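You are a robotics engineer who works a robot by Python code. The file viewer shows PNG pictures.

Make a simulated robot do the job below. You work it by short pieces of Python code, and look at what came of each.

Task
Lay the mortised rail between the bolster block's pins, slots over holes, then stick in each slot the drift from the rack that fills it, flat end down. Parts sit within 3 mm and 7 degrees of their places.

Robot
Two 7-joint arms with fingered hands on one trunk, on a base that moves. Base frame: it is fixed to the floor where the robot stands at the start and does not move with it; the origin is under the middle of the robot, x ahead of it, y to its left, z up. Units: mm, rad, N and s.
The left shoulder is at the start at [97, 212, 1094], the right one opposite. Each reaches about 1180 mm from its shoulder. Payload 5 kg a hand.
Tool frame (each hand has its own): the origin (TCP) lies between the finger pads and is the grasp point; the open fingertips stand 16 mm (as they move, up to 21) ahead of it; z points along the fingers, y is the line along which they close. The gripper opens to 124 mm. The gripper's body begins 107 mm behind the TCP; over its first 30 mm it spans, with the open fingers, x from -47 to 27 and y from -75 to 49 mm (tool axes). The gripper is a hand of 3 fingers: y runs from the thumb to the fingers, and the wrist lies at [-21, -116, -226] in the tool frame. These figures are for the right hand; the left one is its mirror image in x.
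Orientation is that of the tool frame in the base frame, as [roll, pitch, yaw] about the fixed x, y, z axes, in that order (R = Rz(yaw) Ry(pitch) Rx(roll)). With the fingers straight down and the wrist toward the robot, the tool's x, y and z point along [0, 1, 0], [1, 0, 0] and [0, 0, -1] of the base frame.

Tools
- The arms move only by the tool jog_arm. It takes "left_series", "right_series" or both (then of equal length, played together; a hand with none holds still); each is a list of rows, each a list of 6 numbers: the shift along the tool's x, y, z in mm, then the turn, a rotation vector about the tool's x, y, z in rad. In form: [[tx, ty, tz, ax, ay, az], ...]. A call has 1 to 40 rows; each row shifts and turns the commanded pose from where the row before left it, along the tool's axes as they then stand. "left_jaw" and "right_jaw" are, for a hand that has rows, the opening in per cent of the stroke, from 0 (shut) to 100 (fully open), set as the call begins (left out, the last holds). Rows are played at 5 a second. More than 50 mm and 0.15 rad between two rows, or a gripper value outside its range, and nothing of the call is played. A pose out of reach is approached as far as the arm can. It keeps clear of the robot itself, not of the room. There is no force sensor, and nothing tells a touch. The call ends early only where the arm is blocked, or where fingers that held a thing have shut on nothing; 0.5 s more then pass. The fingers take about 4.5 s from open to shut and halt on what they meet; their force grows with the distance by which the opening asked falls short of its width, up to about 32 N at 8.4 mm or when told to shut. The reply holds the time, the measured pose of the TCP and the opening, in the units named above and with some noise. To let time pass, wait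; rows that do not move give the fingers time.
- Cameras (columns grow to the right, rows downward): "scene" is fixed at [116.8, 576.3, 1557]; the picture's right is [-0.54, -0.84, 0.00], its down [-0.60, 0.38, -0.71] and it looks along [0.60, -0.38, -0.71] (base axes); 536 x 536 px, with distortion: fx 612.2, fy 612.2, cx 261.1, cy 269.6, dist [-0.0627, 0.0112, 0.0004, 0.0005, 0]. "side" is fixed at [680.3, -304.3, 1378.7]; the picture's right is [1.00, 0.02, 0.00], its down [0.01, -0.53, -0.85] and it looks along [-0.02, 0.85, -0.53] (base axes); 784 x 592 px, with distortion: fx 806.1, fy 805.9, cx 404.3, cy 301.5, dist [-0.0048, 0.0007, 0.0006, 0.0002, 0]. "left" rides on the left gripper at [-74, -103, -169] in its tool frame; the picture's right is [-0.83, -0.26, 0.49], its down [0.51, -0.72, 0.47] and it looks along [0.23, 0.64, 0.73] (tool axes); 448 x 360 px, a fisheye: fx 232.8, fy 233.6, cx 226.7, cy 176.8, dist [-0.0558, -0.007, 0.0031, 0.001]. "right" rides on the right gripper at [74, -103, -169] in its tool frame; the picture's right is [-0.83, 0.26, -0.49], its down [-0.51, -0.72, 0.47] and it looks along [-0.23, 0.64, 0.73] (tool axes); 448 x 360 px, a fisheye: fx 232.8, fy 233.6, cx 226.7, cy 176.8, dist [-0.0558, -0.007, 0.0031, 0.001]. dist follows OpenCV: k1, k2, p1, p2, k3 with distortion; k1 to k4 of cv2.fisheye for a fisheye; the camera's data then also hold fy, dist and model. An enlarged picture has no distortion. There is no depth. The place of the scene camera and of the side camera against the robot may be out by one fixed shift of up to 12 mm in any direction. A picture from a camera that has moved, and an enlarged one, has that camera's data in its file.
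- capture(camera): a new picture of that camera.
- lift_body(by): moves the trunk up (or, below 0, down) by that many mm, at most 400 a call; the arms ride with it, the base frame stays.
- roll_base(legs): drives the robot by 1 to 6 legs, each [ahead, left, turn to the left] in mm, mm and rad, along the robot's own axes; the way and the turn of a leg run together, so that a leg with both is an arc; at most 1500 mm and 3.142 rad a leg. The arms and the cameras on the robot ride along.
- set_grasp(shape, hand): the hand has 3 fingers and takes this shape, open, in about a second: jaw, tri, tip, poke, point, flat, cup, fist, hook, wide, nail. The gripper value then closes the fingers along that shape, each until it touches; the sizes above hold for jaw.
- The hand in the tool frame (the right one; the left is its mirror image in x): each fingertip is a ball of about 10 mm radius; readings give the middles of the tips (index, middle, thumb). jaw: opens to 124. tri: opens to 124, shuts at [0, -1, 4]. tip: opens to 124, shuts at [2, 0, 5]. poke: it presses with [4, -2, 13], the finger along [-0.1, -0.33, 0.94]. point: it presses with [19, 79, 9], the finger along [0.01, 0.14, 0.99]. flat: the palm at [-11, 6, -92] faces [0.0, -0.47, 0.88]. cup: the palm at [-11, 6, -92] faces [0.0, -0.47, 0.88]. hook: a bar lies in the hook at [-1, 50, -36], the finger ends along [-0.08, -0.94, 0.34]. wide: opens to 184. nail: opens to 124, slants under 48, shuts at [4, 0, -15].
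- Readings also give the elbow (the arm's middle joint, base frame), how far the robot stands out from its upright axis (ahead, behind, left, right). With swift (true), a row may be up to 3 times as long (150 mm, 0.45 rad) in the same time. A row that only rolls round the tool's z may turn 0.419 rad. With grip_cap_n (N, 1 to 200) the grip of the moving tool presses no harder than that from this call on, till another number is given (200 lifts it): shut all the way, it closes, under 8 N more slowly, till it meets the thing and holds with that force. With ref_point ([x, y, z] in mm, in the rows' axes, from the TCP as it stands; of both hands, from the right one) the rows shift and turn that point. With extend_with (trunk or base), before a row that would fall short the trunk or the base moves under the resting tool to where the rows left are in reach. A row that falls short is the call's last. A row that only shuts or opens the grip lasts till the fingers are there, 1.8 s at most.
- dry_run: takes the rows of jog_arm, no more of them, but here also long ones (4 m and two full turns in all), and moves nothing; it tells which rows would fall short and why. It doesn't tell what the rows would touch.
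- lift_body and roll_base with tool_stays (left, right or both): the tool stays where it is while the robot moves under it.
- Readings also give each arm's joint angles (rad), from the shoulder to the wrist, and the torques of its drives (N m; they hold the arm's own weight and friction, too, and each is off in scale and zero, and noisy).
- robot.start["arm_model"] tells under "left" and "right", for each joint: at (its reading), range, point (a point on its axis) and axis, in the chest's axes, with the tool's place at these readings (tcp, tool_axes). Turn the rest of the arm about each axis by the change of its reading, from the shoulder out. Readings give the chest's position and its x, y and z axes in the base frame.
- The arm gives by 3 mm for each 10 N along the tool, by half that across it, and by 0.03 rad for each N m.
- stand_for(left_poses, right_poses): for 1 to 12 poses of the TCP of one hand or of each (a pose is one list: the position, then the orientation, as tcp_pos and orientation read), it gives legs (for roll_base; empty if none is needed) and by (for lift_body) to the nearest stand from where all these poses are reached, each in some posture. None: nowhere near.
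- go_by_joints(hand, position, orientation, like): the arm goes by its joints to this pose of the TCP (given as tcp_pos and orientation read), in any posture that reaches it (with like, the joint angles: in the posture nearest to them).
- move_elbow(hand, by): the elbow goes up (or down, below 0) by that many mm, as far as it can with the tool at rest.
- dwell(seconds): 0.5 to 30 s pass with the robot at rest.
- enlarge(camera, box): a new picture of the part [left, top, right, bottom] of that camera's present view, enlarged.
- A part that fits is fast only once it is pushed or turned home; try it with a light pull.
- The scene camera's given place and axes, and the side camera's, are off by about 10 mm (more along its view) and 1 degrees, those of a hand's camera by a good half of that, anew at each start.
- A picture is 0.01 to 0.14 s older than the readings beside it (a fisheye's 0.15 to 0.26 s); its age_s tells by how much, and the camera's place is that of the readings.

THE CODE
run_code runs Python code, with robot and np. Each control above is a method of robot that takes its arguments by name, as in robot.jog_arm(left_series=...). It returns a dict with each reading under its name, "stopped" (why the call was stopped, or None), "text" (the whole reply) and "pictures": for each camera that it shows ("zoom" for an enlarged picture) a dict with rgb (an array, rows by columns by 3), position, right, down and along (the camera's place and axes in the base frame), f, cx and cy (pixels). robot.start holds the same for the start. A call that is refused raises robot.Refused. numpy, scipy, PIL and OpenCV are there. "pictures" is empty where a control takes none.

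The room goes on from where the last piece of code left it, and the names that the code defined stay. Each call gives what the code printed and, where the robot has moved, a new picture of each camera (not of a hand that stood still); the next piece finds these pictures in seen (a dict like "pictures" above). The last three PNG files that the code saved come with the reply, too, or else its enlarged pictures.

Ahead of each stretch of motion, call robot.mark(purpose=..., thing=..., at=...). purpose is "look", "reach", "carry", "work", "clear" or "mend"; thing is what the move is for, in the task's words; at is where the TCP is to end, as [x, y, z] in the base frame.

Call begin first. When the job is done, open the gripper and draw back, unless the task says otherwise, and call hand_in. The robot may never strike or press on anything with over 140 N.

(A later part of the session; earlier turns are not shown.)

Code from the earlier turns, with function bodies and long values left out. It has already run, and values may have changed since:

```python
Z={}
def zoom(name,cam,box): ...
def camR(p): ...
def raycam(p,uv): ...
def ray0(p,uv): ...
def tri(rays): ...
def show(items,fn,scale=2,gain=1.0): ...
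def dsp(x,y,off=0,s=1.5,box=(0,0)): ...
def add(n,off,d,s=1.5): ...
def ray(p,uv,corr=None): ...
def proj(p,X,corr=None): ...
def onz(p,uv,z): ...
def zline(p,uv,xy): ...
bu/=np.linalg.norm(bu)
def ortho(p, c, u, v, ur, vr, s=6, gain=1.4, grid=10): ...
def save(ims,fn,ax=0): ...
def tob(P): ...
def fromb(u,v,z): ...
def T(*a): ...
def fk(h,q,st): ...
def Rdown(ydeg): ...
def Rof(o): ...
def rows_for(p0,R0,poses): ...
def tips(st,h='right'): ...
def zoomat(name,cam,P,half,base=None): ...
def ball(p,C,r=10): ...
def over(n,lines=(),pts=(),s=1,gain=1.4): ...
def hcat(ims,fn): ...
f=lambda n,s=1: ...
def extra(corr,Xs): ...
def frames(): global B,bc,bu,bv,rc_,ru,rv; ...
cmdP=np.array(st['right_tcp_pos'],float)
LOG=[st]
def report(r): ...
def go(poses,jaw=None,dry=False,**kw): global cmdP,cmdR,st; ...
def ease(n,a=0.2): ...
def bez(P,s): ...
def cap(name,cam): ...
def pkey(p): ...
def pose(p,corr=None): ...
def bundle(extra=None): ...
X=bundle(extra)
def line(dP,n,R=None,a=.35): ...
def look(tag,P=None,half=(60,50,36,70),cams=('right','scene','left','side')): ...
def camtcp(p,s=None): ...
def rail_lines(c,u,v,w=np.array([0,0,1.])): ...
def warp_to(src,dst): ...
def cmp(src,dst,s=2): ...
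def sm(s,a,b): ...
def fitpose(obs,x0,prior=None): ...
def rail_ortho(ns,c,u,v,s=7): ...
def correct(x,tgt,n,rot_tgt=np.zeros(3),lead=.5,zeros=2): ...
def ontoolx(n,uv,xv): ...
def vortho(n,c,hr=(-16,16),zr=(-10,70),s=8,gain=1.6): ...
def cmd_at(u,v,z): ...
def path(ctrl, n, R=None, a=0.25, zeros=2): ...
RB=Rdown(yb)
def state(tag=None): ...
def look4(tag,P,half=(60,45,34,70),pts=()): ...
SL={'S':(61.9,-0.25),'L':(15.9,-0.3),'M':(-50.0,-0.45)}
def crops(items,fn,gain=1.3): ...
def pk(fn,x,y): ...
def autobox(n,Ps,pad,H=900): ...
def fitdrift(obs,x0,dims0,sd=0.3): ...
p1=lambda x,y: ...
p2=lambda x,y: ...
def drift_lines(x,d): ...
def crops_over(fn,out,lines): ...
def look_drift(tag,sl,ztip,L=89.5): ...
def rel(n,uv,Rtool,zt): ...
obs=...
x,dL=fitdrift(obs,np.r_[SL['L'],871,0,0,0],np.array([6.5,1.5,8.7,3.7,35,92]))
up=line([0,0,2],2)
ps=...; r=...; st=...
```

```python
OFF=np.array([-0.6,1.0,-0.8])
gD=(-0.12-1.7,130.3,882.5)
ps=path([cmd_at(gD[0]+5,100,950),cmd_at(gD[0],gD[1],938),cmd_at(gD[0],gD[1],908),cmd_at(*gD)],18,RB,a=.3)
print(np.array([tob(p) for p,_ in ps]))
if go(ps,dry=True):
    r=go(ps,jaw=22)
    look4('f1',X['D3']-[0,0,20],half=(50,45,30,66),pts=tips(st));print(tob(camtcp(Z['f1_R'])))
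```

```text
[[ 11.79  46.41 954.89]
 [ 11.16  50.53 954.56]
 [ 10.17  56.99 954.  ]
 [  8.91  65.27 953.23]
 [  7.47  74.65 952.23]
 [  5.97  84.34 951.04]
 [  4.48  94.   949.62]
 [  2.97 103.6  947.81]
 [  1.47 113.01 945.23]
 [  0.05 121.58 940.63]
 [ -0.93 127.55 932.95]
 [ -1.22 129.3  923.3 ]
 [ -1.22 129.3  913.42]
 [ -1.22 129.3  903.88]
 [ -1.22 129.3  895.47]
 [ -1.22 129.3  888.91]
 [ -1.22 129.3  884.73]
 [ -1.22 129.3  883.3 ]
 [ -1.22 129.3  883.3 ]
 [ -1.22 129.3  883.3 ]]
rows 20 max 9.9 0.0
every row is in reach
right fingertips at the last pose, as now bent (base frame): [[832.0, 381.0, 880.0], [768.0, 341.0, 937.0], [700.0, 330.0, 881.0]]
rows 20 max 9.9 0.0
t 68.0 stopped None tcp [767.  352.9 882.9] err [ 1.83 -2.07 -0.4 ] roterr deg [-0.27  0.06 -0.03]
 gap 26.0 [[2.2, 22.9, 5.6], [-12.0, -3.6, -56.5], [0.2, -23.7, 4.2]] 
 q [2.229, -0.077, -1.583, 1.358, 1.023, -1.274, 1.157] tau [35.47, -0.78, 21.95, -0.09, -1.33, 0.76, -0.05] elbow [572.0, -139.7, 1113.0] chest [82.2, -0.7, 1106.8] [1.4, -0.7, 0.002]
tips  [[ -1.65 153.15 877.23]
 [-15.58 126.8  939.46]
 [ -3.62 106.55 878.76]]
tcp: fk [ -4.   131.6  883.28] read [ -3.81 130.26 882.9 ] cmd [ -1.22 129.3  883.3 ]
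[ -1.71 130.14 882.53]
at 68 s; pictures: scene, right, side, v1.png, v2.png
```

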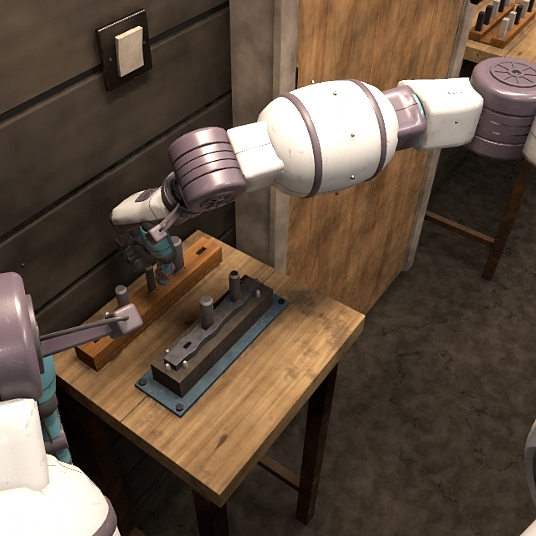

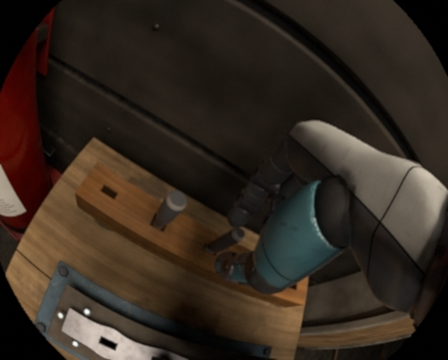

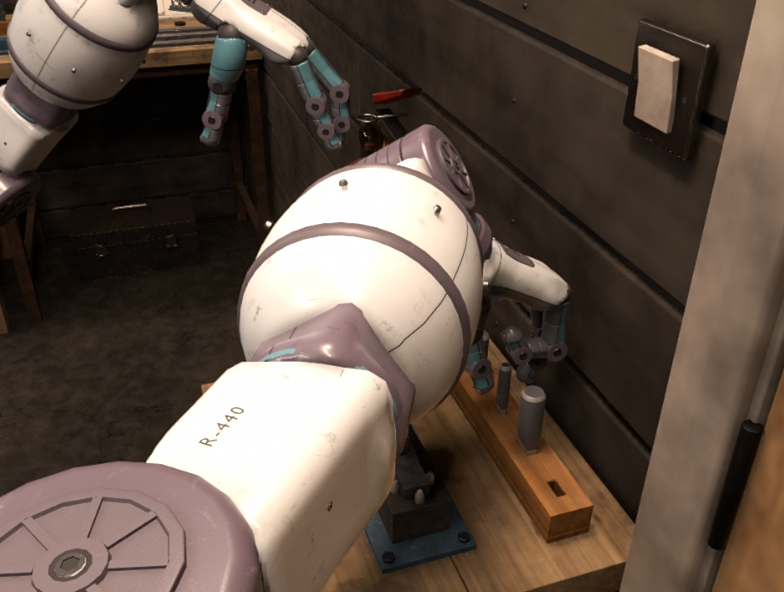

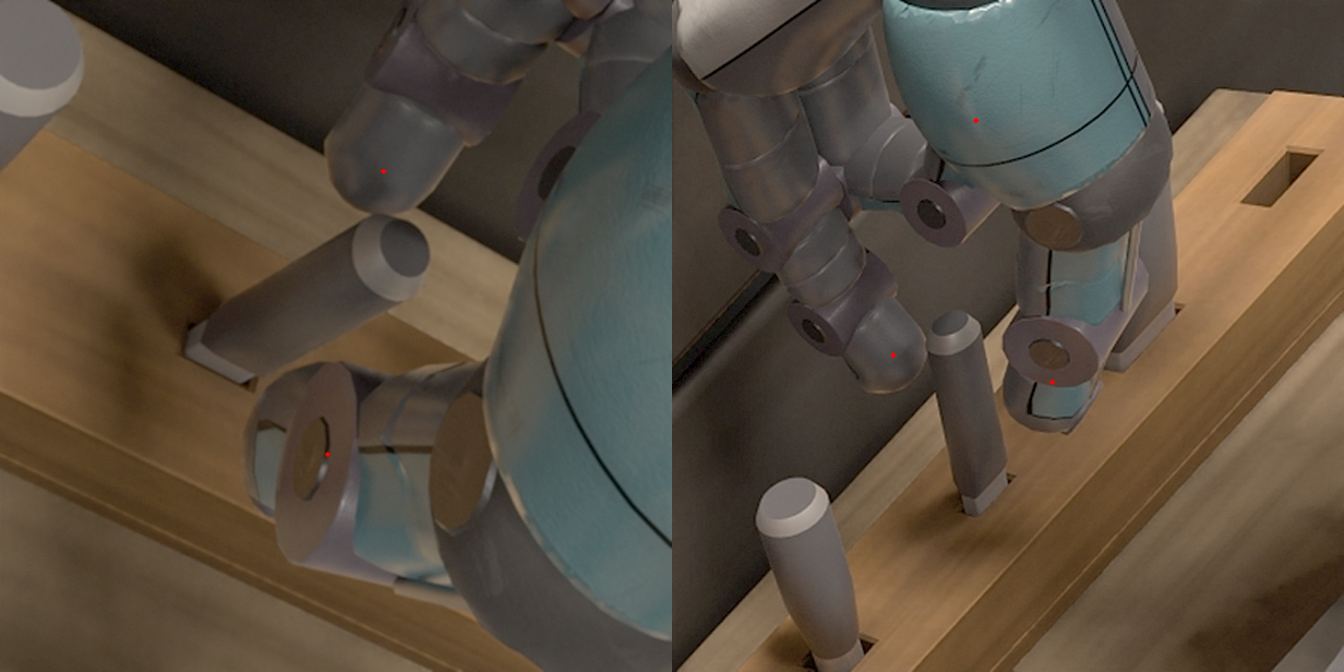

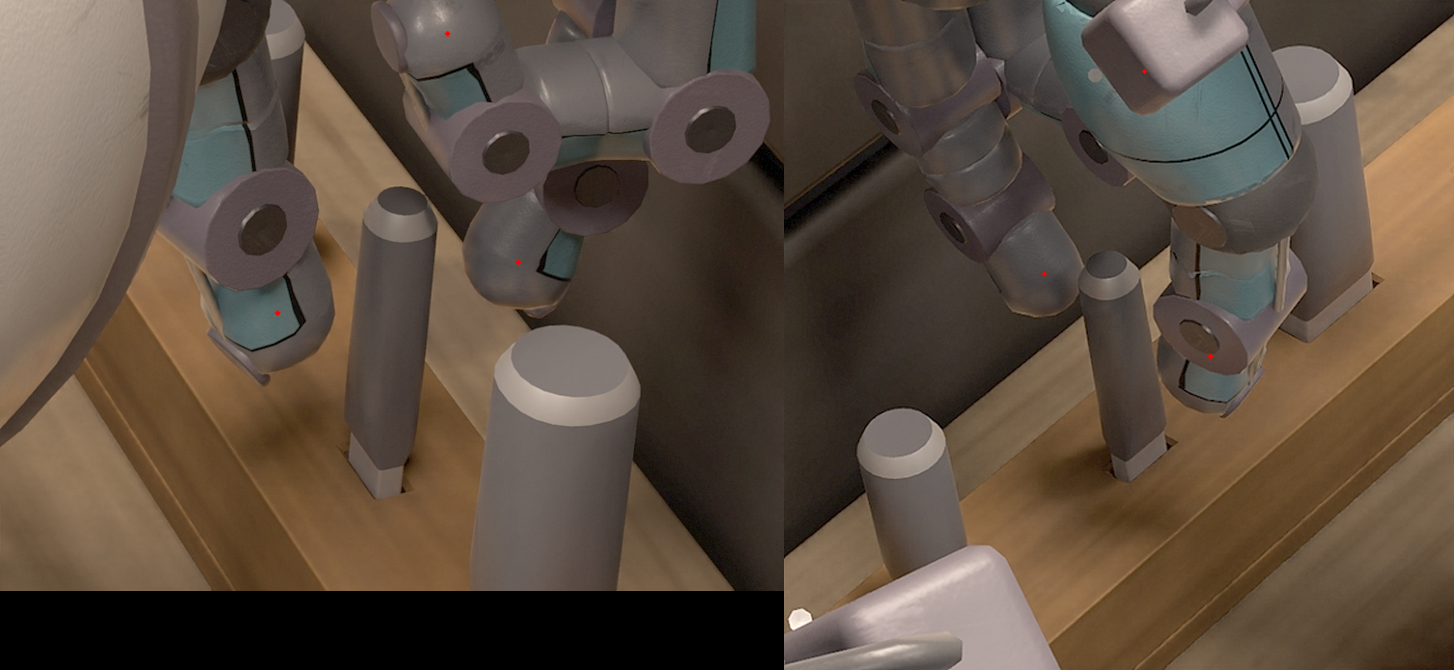

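```python
print(T(('f1_scene',dsp(1040,277,784,1.25)),('f1_left',dsp(889,358,672)),('f1_side',(516,256)))[1:])
print(T(('f1_scene',dsp(1204,372,784,1.25)),('f1_left',dsp(1048,390,672)),('f1_side',(277,315)))[1:])
print('top',T(('f1_scene',dsp(1106,264,784,1.25)),('f1_left',dsp(951,323,672)),('f1_side',(401,201)))[1:])
print(rel('f1_right',dsp(404,248),RB,-11.5))
```

```text
(array([ -0.32, 153.27, 877.32]), array([0.28, 0.06, 0.25]))
(array([ -1.88, 107.01, 876.57]), array([1.05, 0.78, 0.49]))
top (array([ -0.1 , 130.17, 894.53]), array([0.19, 0.05, 0.19]))
[  0.91   1.59 -11.5 ]
at 68 s; pictures: none, as the robot has not moved
```

```python
ps=line(0.8*bu,1)
r=go(ps+[ps[-1]],jaw=0,grip_cap_n=14)
look4('f2',X['D3']-[0,0,20],half=(50,45,30,66))
hcat([cmp('f1_side','f2_side',1),cmp('f1_scene','f2_scene',1.2)],'v3.png')
```

```text
rows 2 max 0.8 0.0
t 69.9 stopped None tcp [766.9 354.5 882.6] err [ 2.01 -1.22 -0.7 ] roterr deg [-0.27  0.06 -0.03]
 gap 9.3 [[4.2, 12.8, 5.1], [-13.3, -3.2, -66.1], [-0.9, -12.5, 3.0]] 
 q [2.229, -0.079, -1.583, 1.358, 1.023, -1.276, 1.159] tau [34.54, -1.37, 21.23, -0.32, -1.34, 0.83, 0.16] elbow [568.3, -137.7, 1112.5] chest [82.3, -0.7, 1106.7] [1.4, -0.7, 0.002]
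tips  [[  1.89 143.53 877.45]
 [-15.32 127.71 948.76]
 [ -3.19 118.23 879.64]]
tcp: fk [ -2.74 130.95 882.95] read [ -2.28 130.74 882.6 ] cmd [ -0.42 129.3  883.3 ]
at 70 s; pictures: scene, right, side, v1.png, v2.png, v3.png
```

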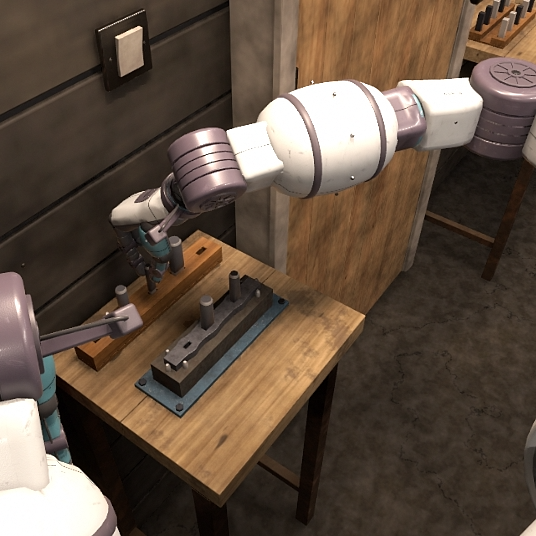

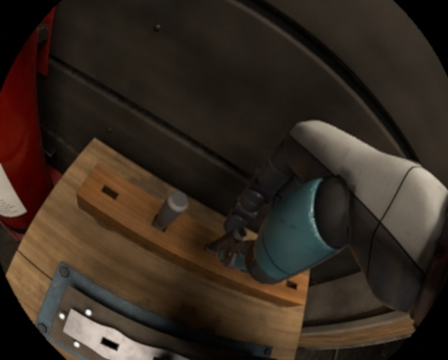

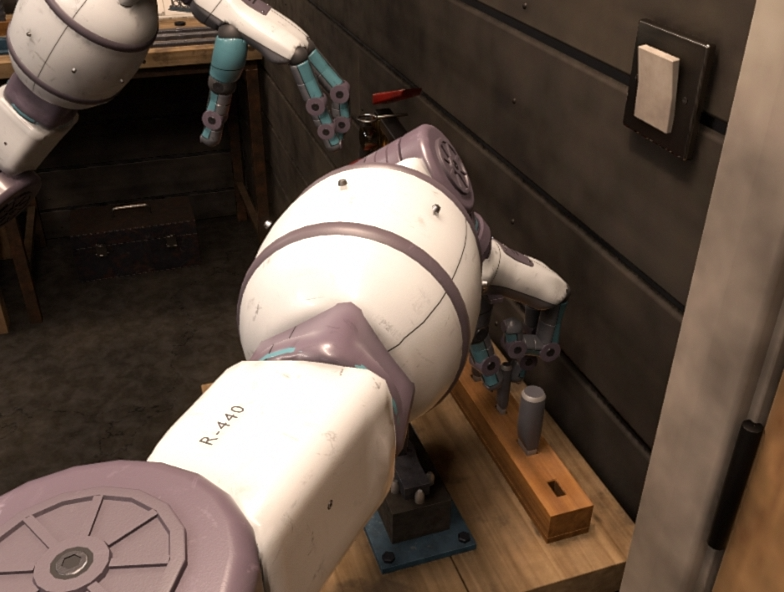

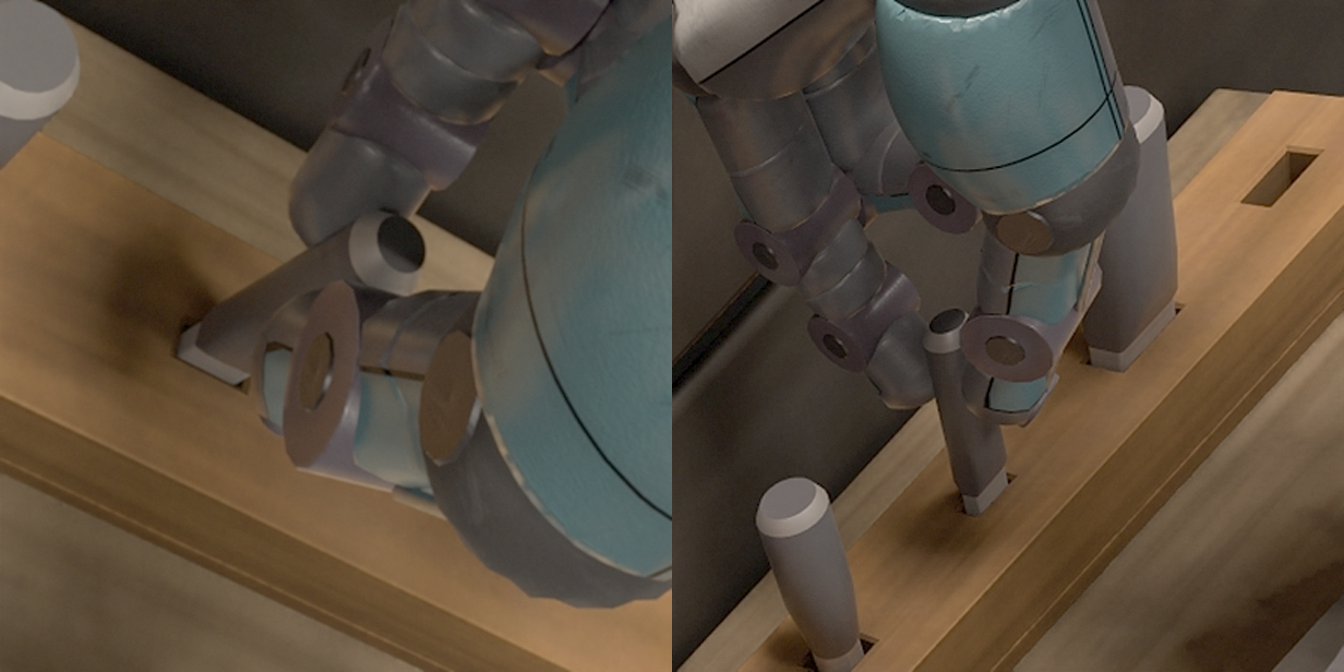

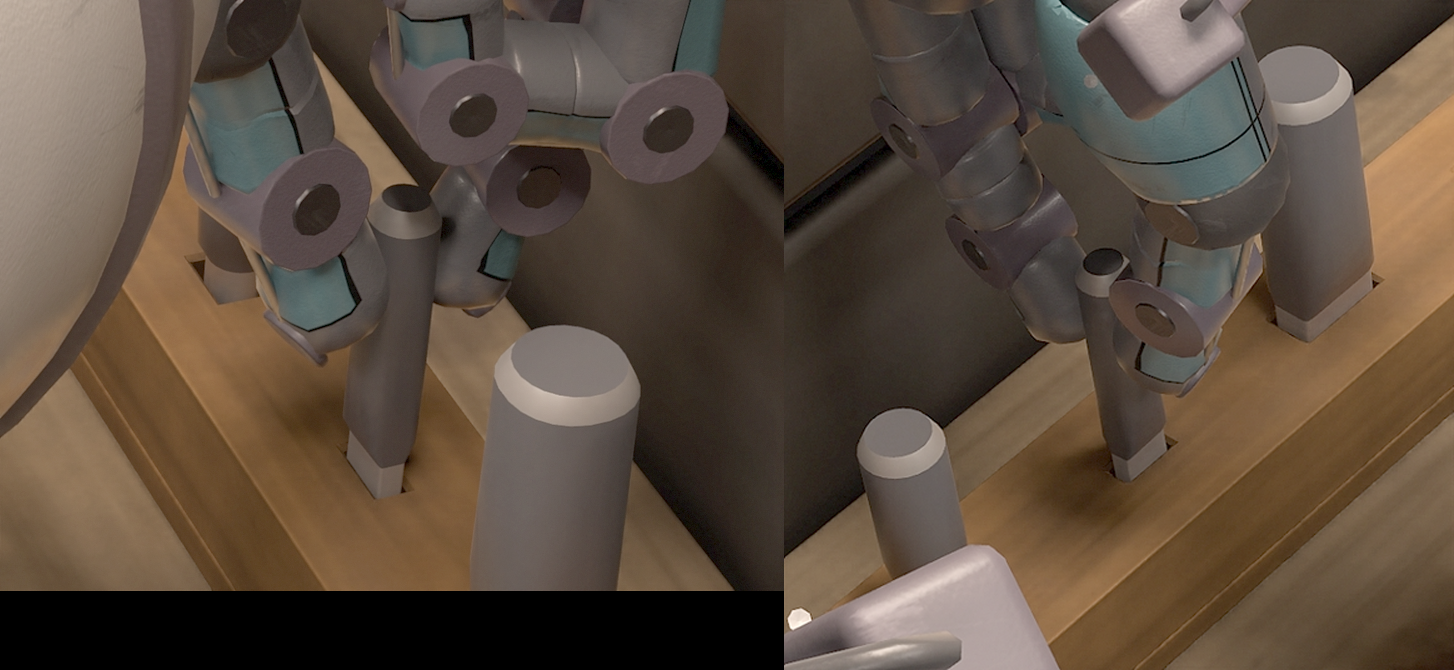

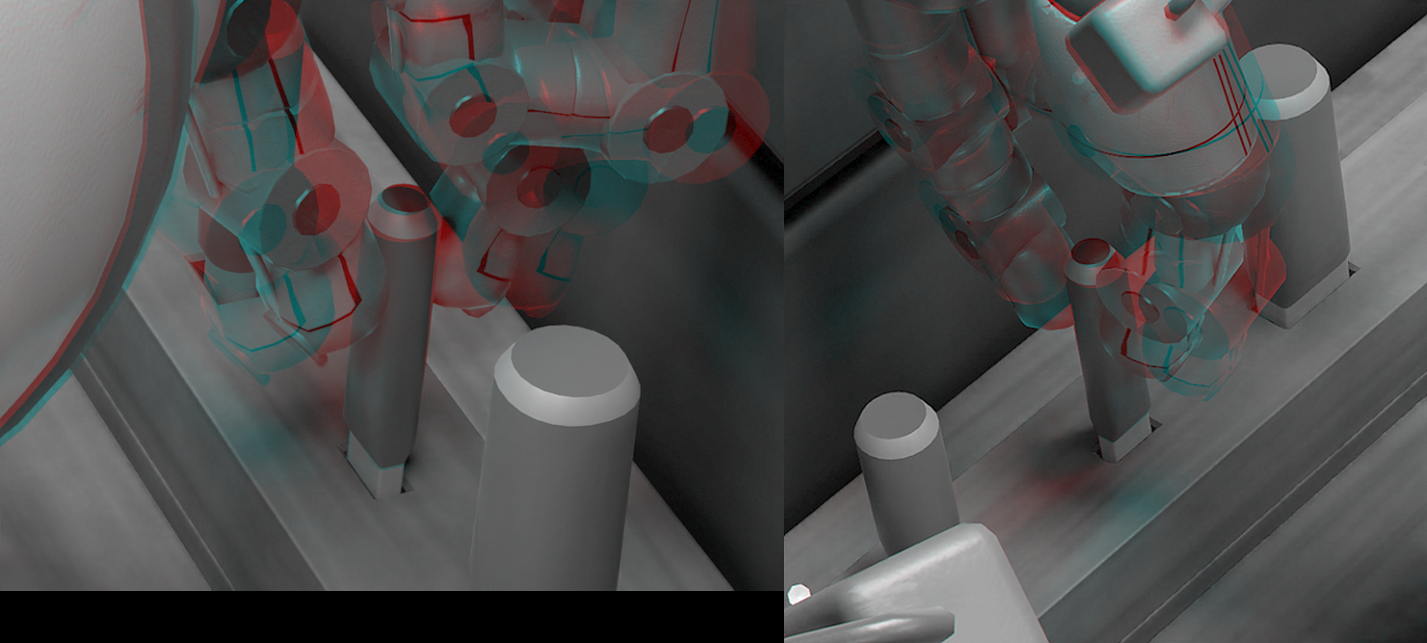

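```python
c0=tob(cmdP);du=c0[0]+0.1-0.5;dv=c0[1]-130.5
end=(SL['S'][0]+du,SL['S'][1]+dv,c0[2]+62)
robot.mark(purpose='carry',thing='small drift',at=[float(v) for v in fromb(end[0],end[1]+1,901)])
ps=path([cmdP+[0,0,22],cmdP+[0,0,66],fromb(end[0]-22,end[1]+46,c0[2]+70),fromb(*end)],21,a=.3)
print(np.array([tob(p) for p,_ in ps])[[3,5,6,7,10,15,-1]])
if go(ps,dry=True):
    r=go(ps[:4]);ft=np.array(r['right_fingertips'])
    if r['stopped'] is None and ft[0,0]-ft[2,0]<7.5 and ft[0,1]-ft[2,1]>23:
        r=go(ps[4:])
        look_drift('f3',SL['S'],870,L=86.5)
    else:
        look4('f2b',X['D3'],half=(50,45,30,66))
```

```text
[[ -0.42 129.3  905.67]
 [ -0.4  129.27 928.54]
 [  1.64 124.89 939.41]
 [  5.95 115.63 945.84]
 [ 21.11  83.12 951.46]
 [ 46.86  28.39 949.48]
 [ 61.08  -1.45 945.3 ]]
rows 23 max 12.2 0.0
every row is in reach
right fingertips at the last pose, as now bent (base frame): [[633.0, 374.0, 940.0], [623.0, 353.0, 1011.0], [610.0, 361.0, 942.0]]
rows 4 max 9.3 0.0
t 71.4 stopped None tcp [764.7 355.1 903.3] err [-0.19 -0.62 -2.37] roterr deg [-0.27  0.06 -0.03]
 gap 9.3 [[4.2, 12.8, 5.1], [-13.3, -3.8, -71.3], [-0.9, -12.5, 3.0]] 
 q [2.246, -0.08, -1.559, 1.354, 1.038, -1.299, 1.143] tau [34.63, 0.11, 21.94, 0.82, -1.07, 0.81, 0.19] elbow [566.7, -135.9, 1118.9] chest [82.4, -0.6, 1106.7] [1.4, -0.7, 0.002]
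rows 19 max 12.2 0.0
t 75.4 stopped None tcp [622.2 364.6 945.2] err [ 1.43 -1.51 -0.1 ] roterr deg [-0.27  0.06 -0.03]
 gap 9.4 [[4.2, 12.8, 5.1], [-13.3, -3.8, -71.3], [0.8, -12.3, 3.4]] 
 q [2.328, -0.086, -1.529, 1.665, 1.07, -1.48, 1.408] tau [31.81, 1.53, 22.7, -1.9, -1.5, 0.58, -0.05] elbow [566.4, -135.3, 1160.9] chest [82.3, -0.7, 1106.3] [1.4, -0.7, 0.002]
tips  [[  63.33   12.13  940.05]
 [  46.15   -4.28 1016.56]
 [  59.95  -12.96  941.83]]
tcp: fk [ 59.39  -0.38 945.5 ] read [ 59.16  -0.66 945.2 ] cmd [ 61.08  -1.45 945.3 ]
at 75 s; pictures: scene, right, side, v1.png, v2.png
```

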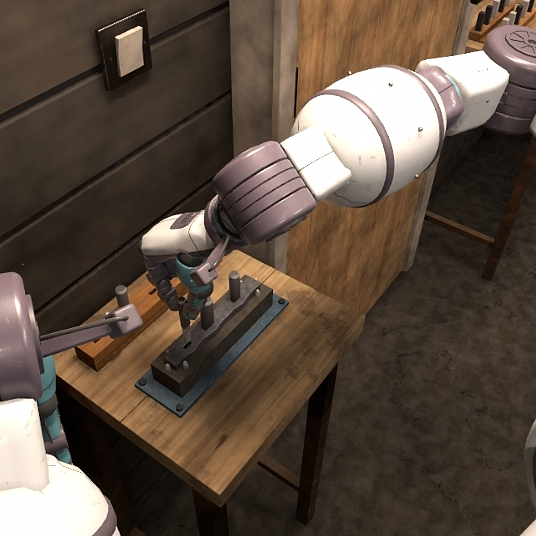

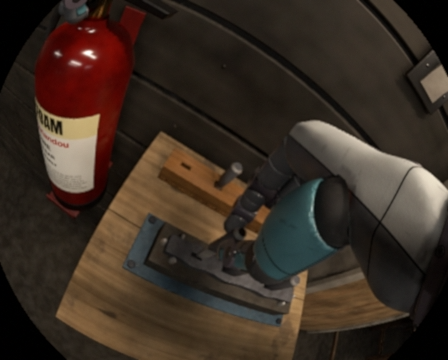

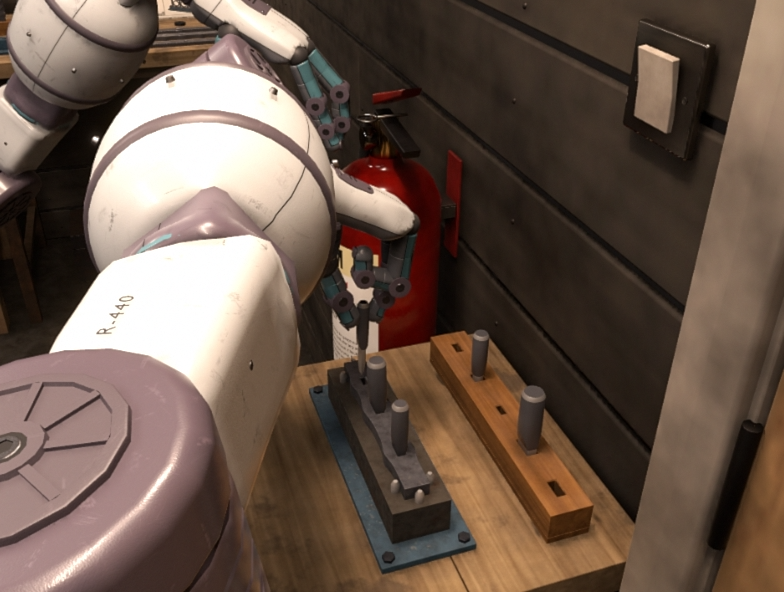

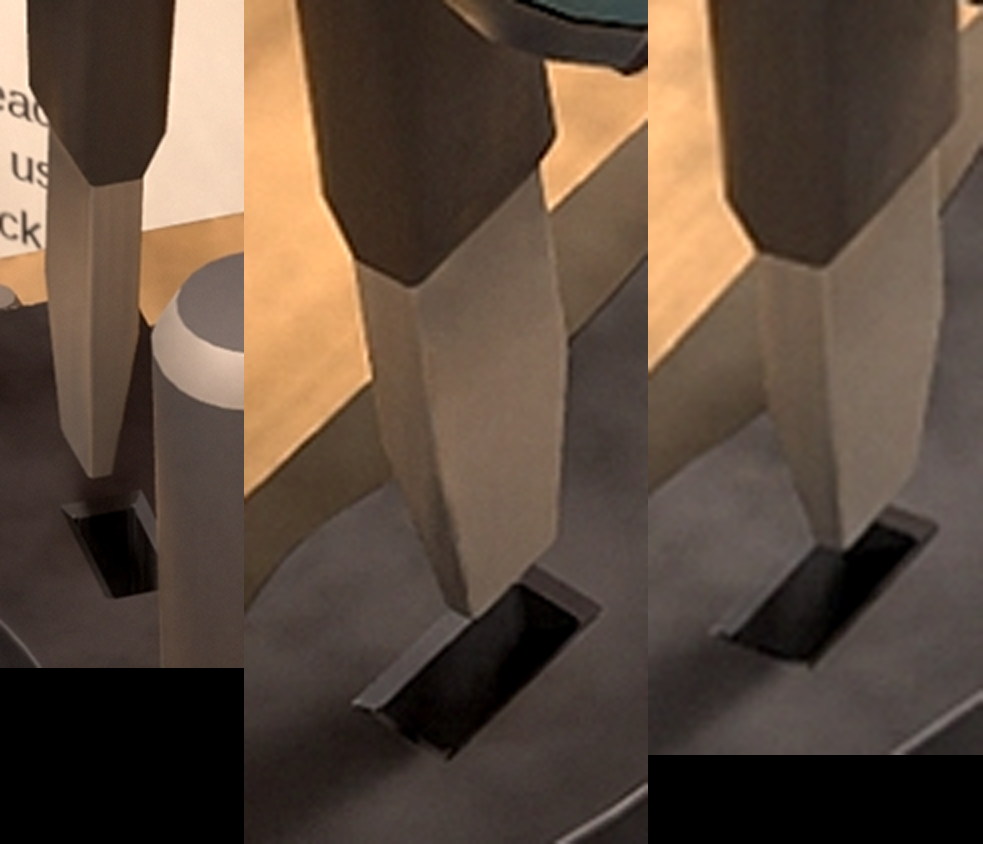

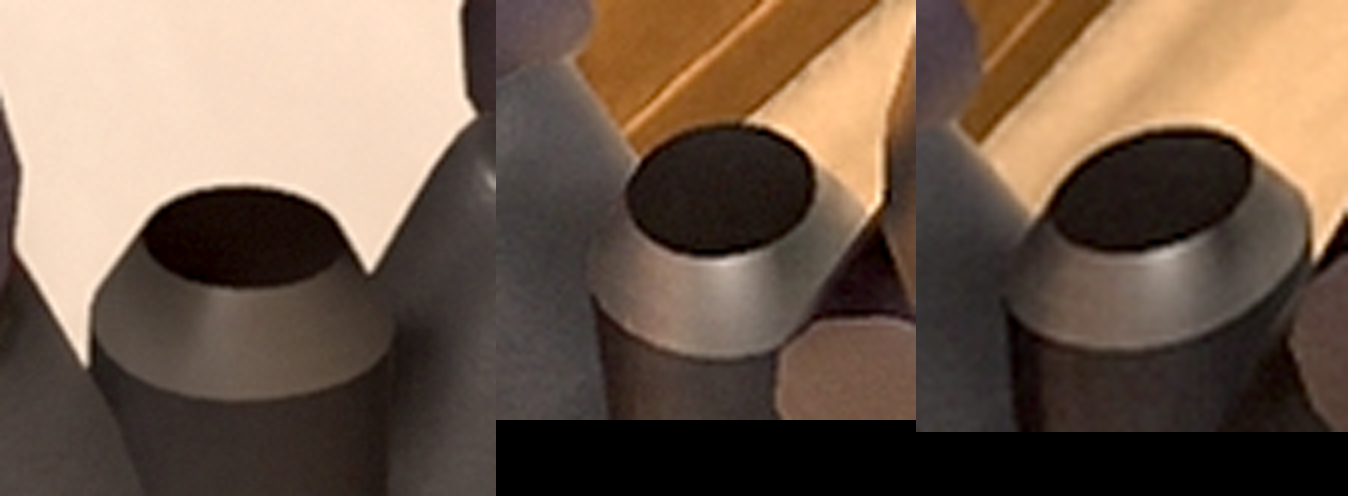

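```python
obs=[(p1(91,478),'t--'),(p1(111,475),'t-+'),(p1(61,431),'t+-'),(p1(91,187),'s--'),(p1(142,178),'s-+'),
(p1(474,620),'t+-'),(p1(446,603),'t++'),(p1(556,538),'t--'),(p1(413,290),'s+-'),(p1(355,259),'s++'),(p1(538,164),'s--'),
(p1(843,552),'t+-'),(p1(813,543),'t++'),(p1(915,470),'t--'),(p1(825,268),'s+-'),(p1(755,250),'s++'),
(p2(245,237),'top'),(p2(721,190),'top'),(p2(1153,191),'top')]
x,dS=fitdrift(obs,np.r_[SL['S'],871,0,0,0],np.array([4,1,5.7,2.3,32.5,86.5]))
print(T(p1(60,505),p1(450,762),p1(811,668))[1:],T(p1(139,489),p1(350,704),p1(709,634))[1:],tob(onz(*p1(535,563),860.4)),tob(onz(*p1(604,607),860.4)),tob(onz(*p1(106,599),860.4)))
crops_over('v1.png','v3.png',drift_lines(x,dS))
```

```text
tip(u,v,z) [ 62.22  -3.54 871.22] rot [-1.91 -0.6  -1.34] dims [ 3.83  1.04  5.74  2.23 32.61 86.56] top [ 61.35  -0.65 957.73] 
res [0.06 0.18 0.32 0.18 0.06 0.07 0.2  0.09 0.08 0.17 0.15 0.11 0.13 0.14 0.08 0.09 0.11 0.1  0.08]
(array([ 69.08,  -4.11, 860.58]), array([0.08, 0.15, 0.23])) (array([ 69.38,   3.44, 860.49]), array([0.21, 0.09, 0.13])) [ 54.54   1.72 860.4 ] [ 54.62  -3.88 860.4 ] [ 54.92  -4.23 860.4 ]
at 75 s; pictures: v3.png
```

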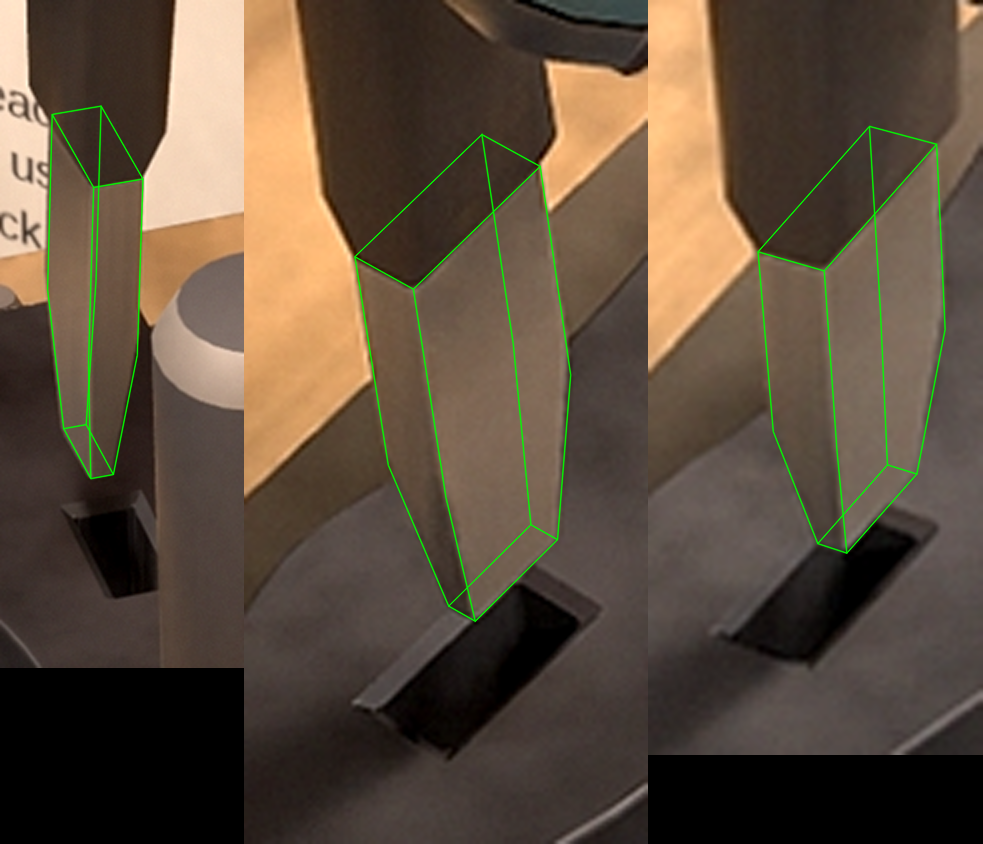

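```python
SL['S']=(61.95,-0.4)
r=go(correct(x,(*SL['S'],857.5),5,lead=.5))
look_drift('f4',SL['S'],857.5,L=86.5)
crops_over('v1.png','v3.png',drift_lines(np.r_[SL['S'],857.5,0,0,0],dS))
```

```text
rows 7 max 3.6 0.021
t 76.9 stopped None tcp [621.8 367.7 931.7] err [0.59 0.91 0.09] roterr deg [-0.13  0.37  0.06]
 gap 9.5 [[4.2, 12.8, 5.1], [-13.3, -3.8, -71.3], [2.0, -12.7, 3.7]] 
 q [2.316, -0.093, -1.552, 1.677, 1.023, -1.484, 1.454] tau [31.83, 3.72, 23.04, -0.9, -1.46, 0.26, 0.23] elbow [567.3, -130.7, 1151.6] chest [82.3, -0.7, 1106.3] [1.4, -0.7, 0.002]
tips  [[  66.06   13.11  926.9 ]
 [  49.74   -5.89 1003.  ]
 [  64.44  -12.46  927.64]]
tcp: fk [ 60.87   1.16 931.71] read [ 62.2    0.09 931.7 ] cmd [ 61.56  -0.79 931.61]
at 77 s; pictures: scene, right, side, v1.png, v2.png, v3.png
```

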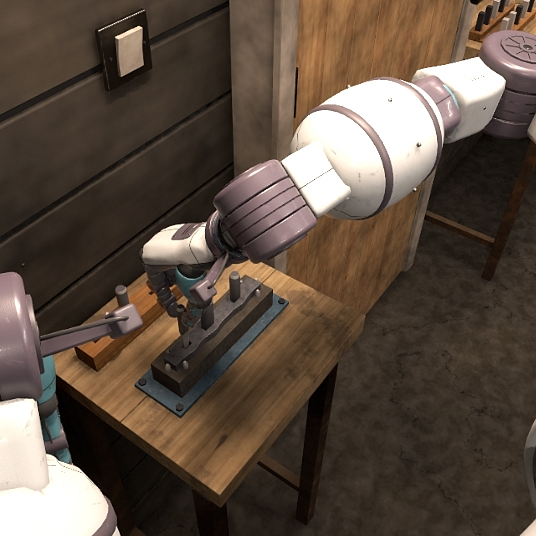

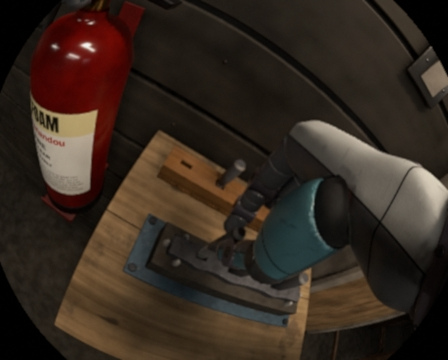

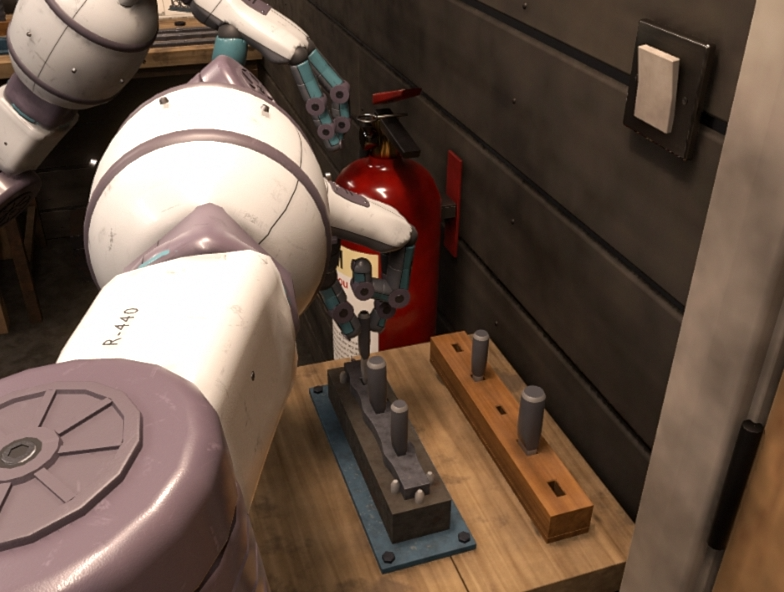

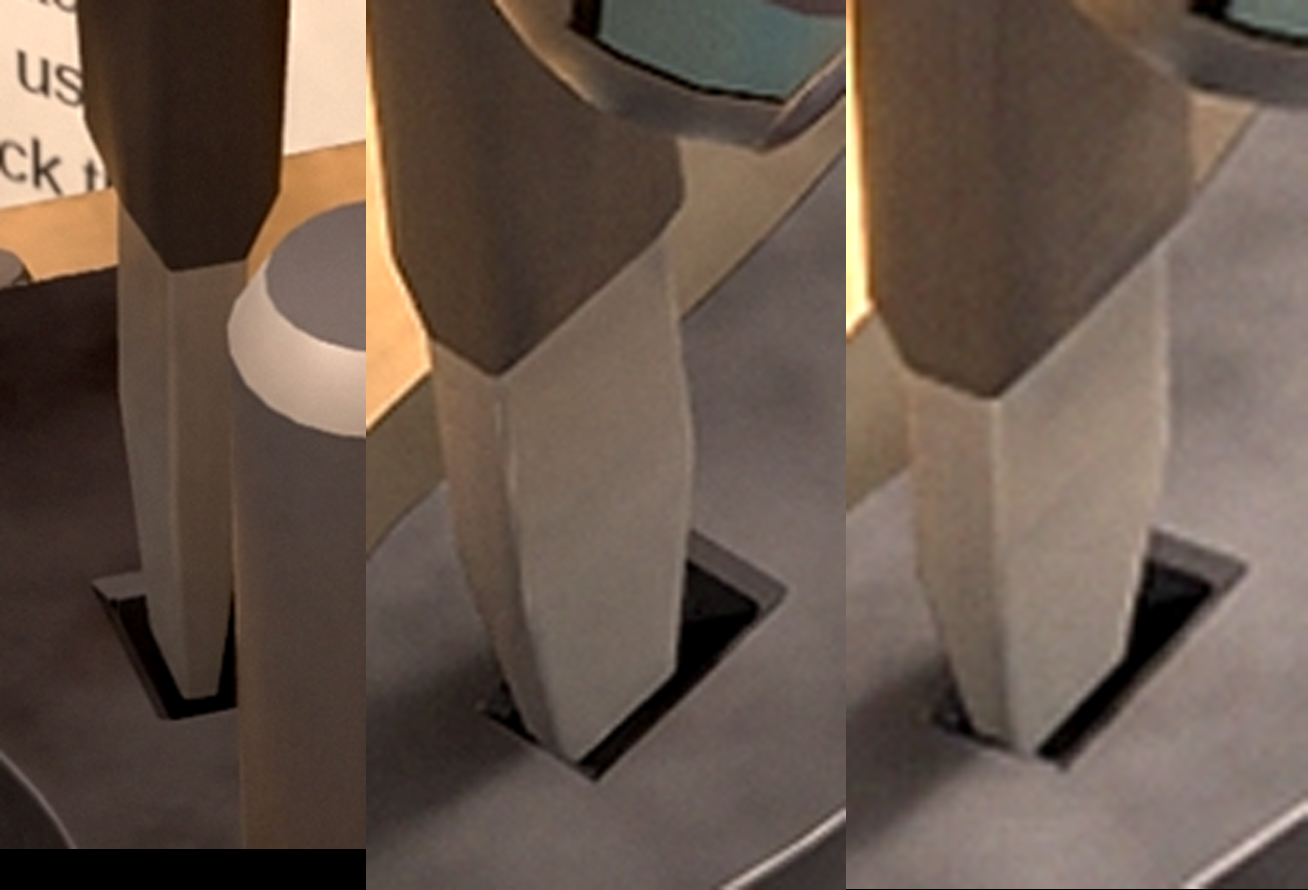

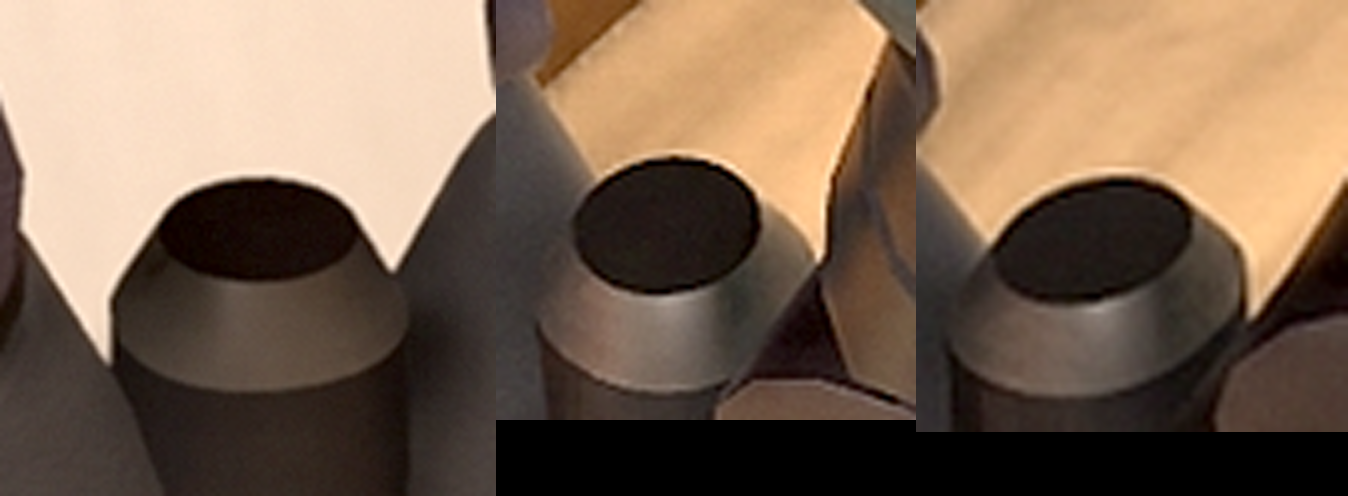

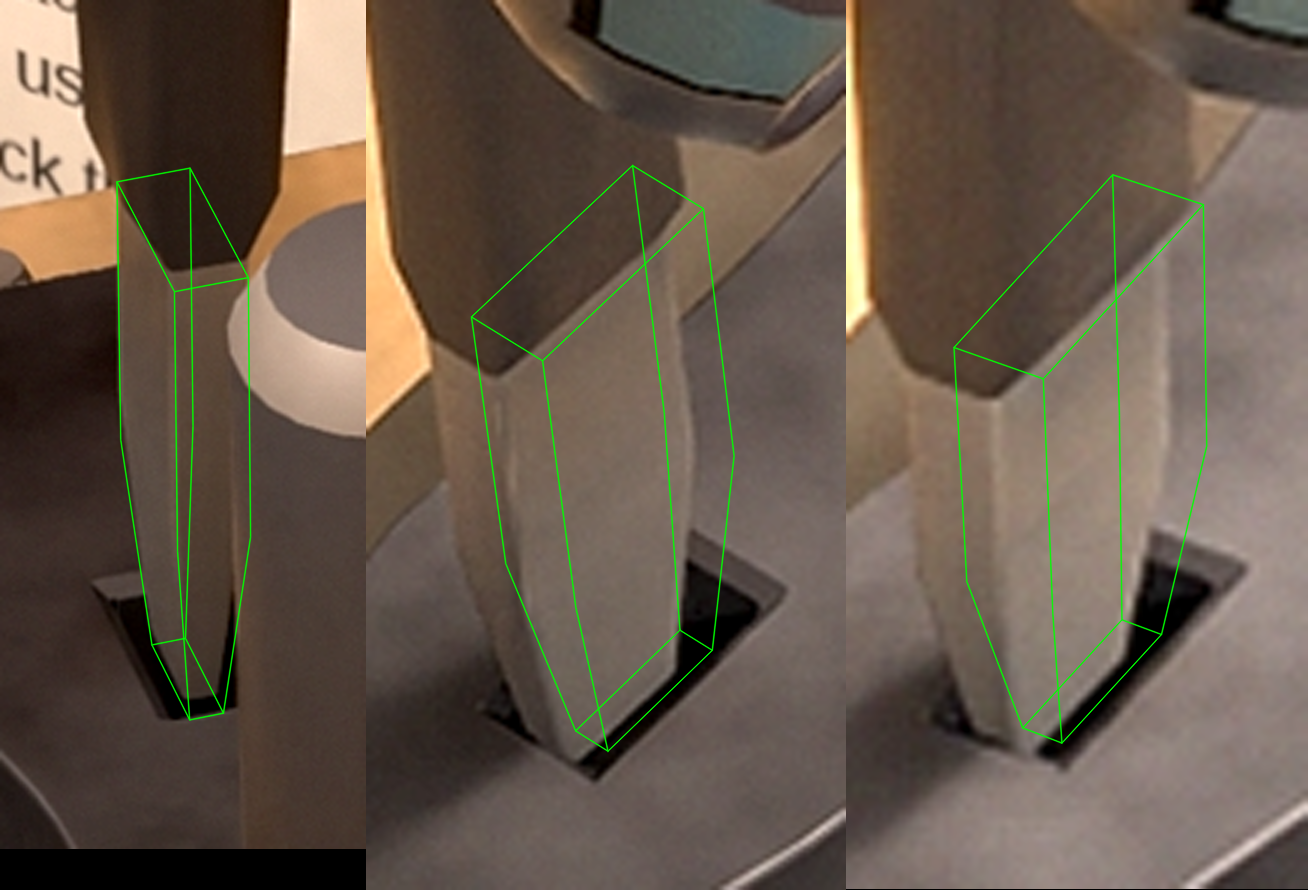

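```python
obs=[(p1(184,699),'t--'),(p1(216,694),'t-+'),(p1(171,272),'s--'),(p1(246,258),'s-+'),
(p1(572,763),'t+-'),(p1(676,667),'t--'),(p1(499,378),'s+-'),(p1(431,338),'s++'),(p1(664,234),'s--'),
(p1(1025,756),'t+-'),(p1(1122,656),'t--'),(p1(996,400),'s+-'),(p1(909,372),'s++'),
(p2(259,229),'top'),(p2(668,226),'top'),(p2(1094,240),'top')]
x,_=fitdrift(obs,np.r_[SL['S'],857.5,0,0,0],dS)
x[3:]*=0.6
if np.abs(np.degrees(x[3:])).max()<2 and np.linalg.norm(x[:2]-SL['S'])<2.6:
    robot.mark(purpose='work',thing='small drift',at=[float(v) for v in cmdP+[0,0,826-x[2]]])
    r=go(correct(x,(*SL['S'],823.2),11,lead=.18))
    look_drift('f5',SL['S'],826,L=86.5)
```

```text
tip(u,v,z) [ 63.8    0.08 857.59] rot [-0.37  0.04  2.3 ] dims [ 3.72  0.89  5.67  2.18 32.33 86.34] top [ 63.85   0.64 943.93] 
res [0.23 0.13 0.07 0.17 0.12 0.15 0.06 0.23 0.16 0.12 0.09 0.06 0.09 0.16 0.13 0.11]
rows 13 max 4.2 0.012
t 79.9 stopped None tcp [622.5 364.3 899.7] err [ 1.27 -0.46  2.49] roterr deg [ 0.23  0.13 -0.23]
 gap 9.5 [[4.2, 12.8, 5.1], [-13.3, -3.8, -71.3], [0.8, -13.3, 3.1]] 
 q [2.279, -0.079, -1.588, 1.698, 0.974, -1.447, 1.466] tau [29.78, 1.08, 19.9, -1.66, -1.06, 0.03, 0.04] elbow [569.2, -137.8, 1133.8] chest [81.9, -0.8, 1106.6] [1.4, -0.7, 0.002]
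tips  [[ 62.9   12.51 895.05]
 [ 45.85  -6.94 970.88]
 [ 59.6  -13.66 896.11]]
tcp: fk [ 57.49   1.15 900.7 ] read [ 58.77  -0.48 899.7 ] cmd [ 59.65  -1.51 897.21]
at 80 s; pictures: scene, right, side, v1.png, v2.png
```

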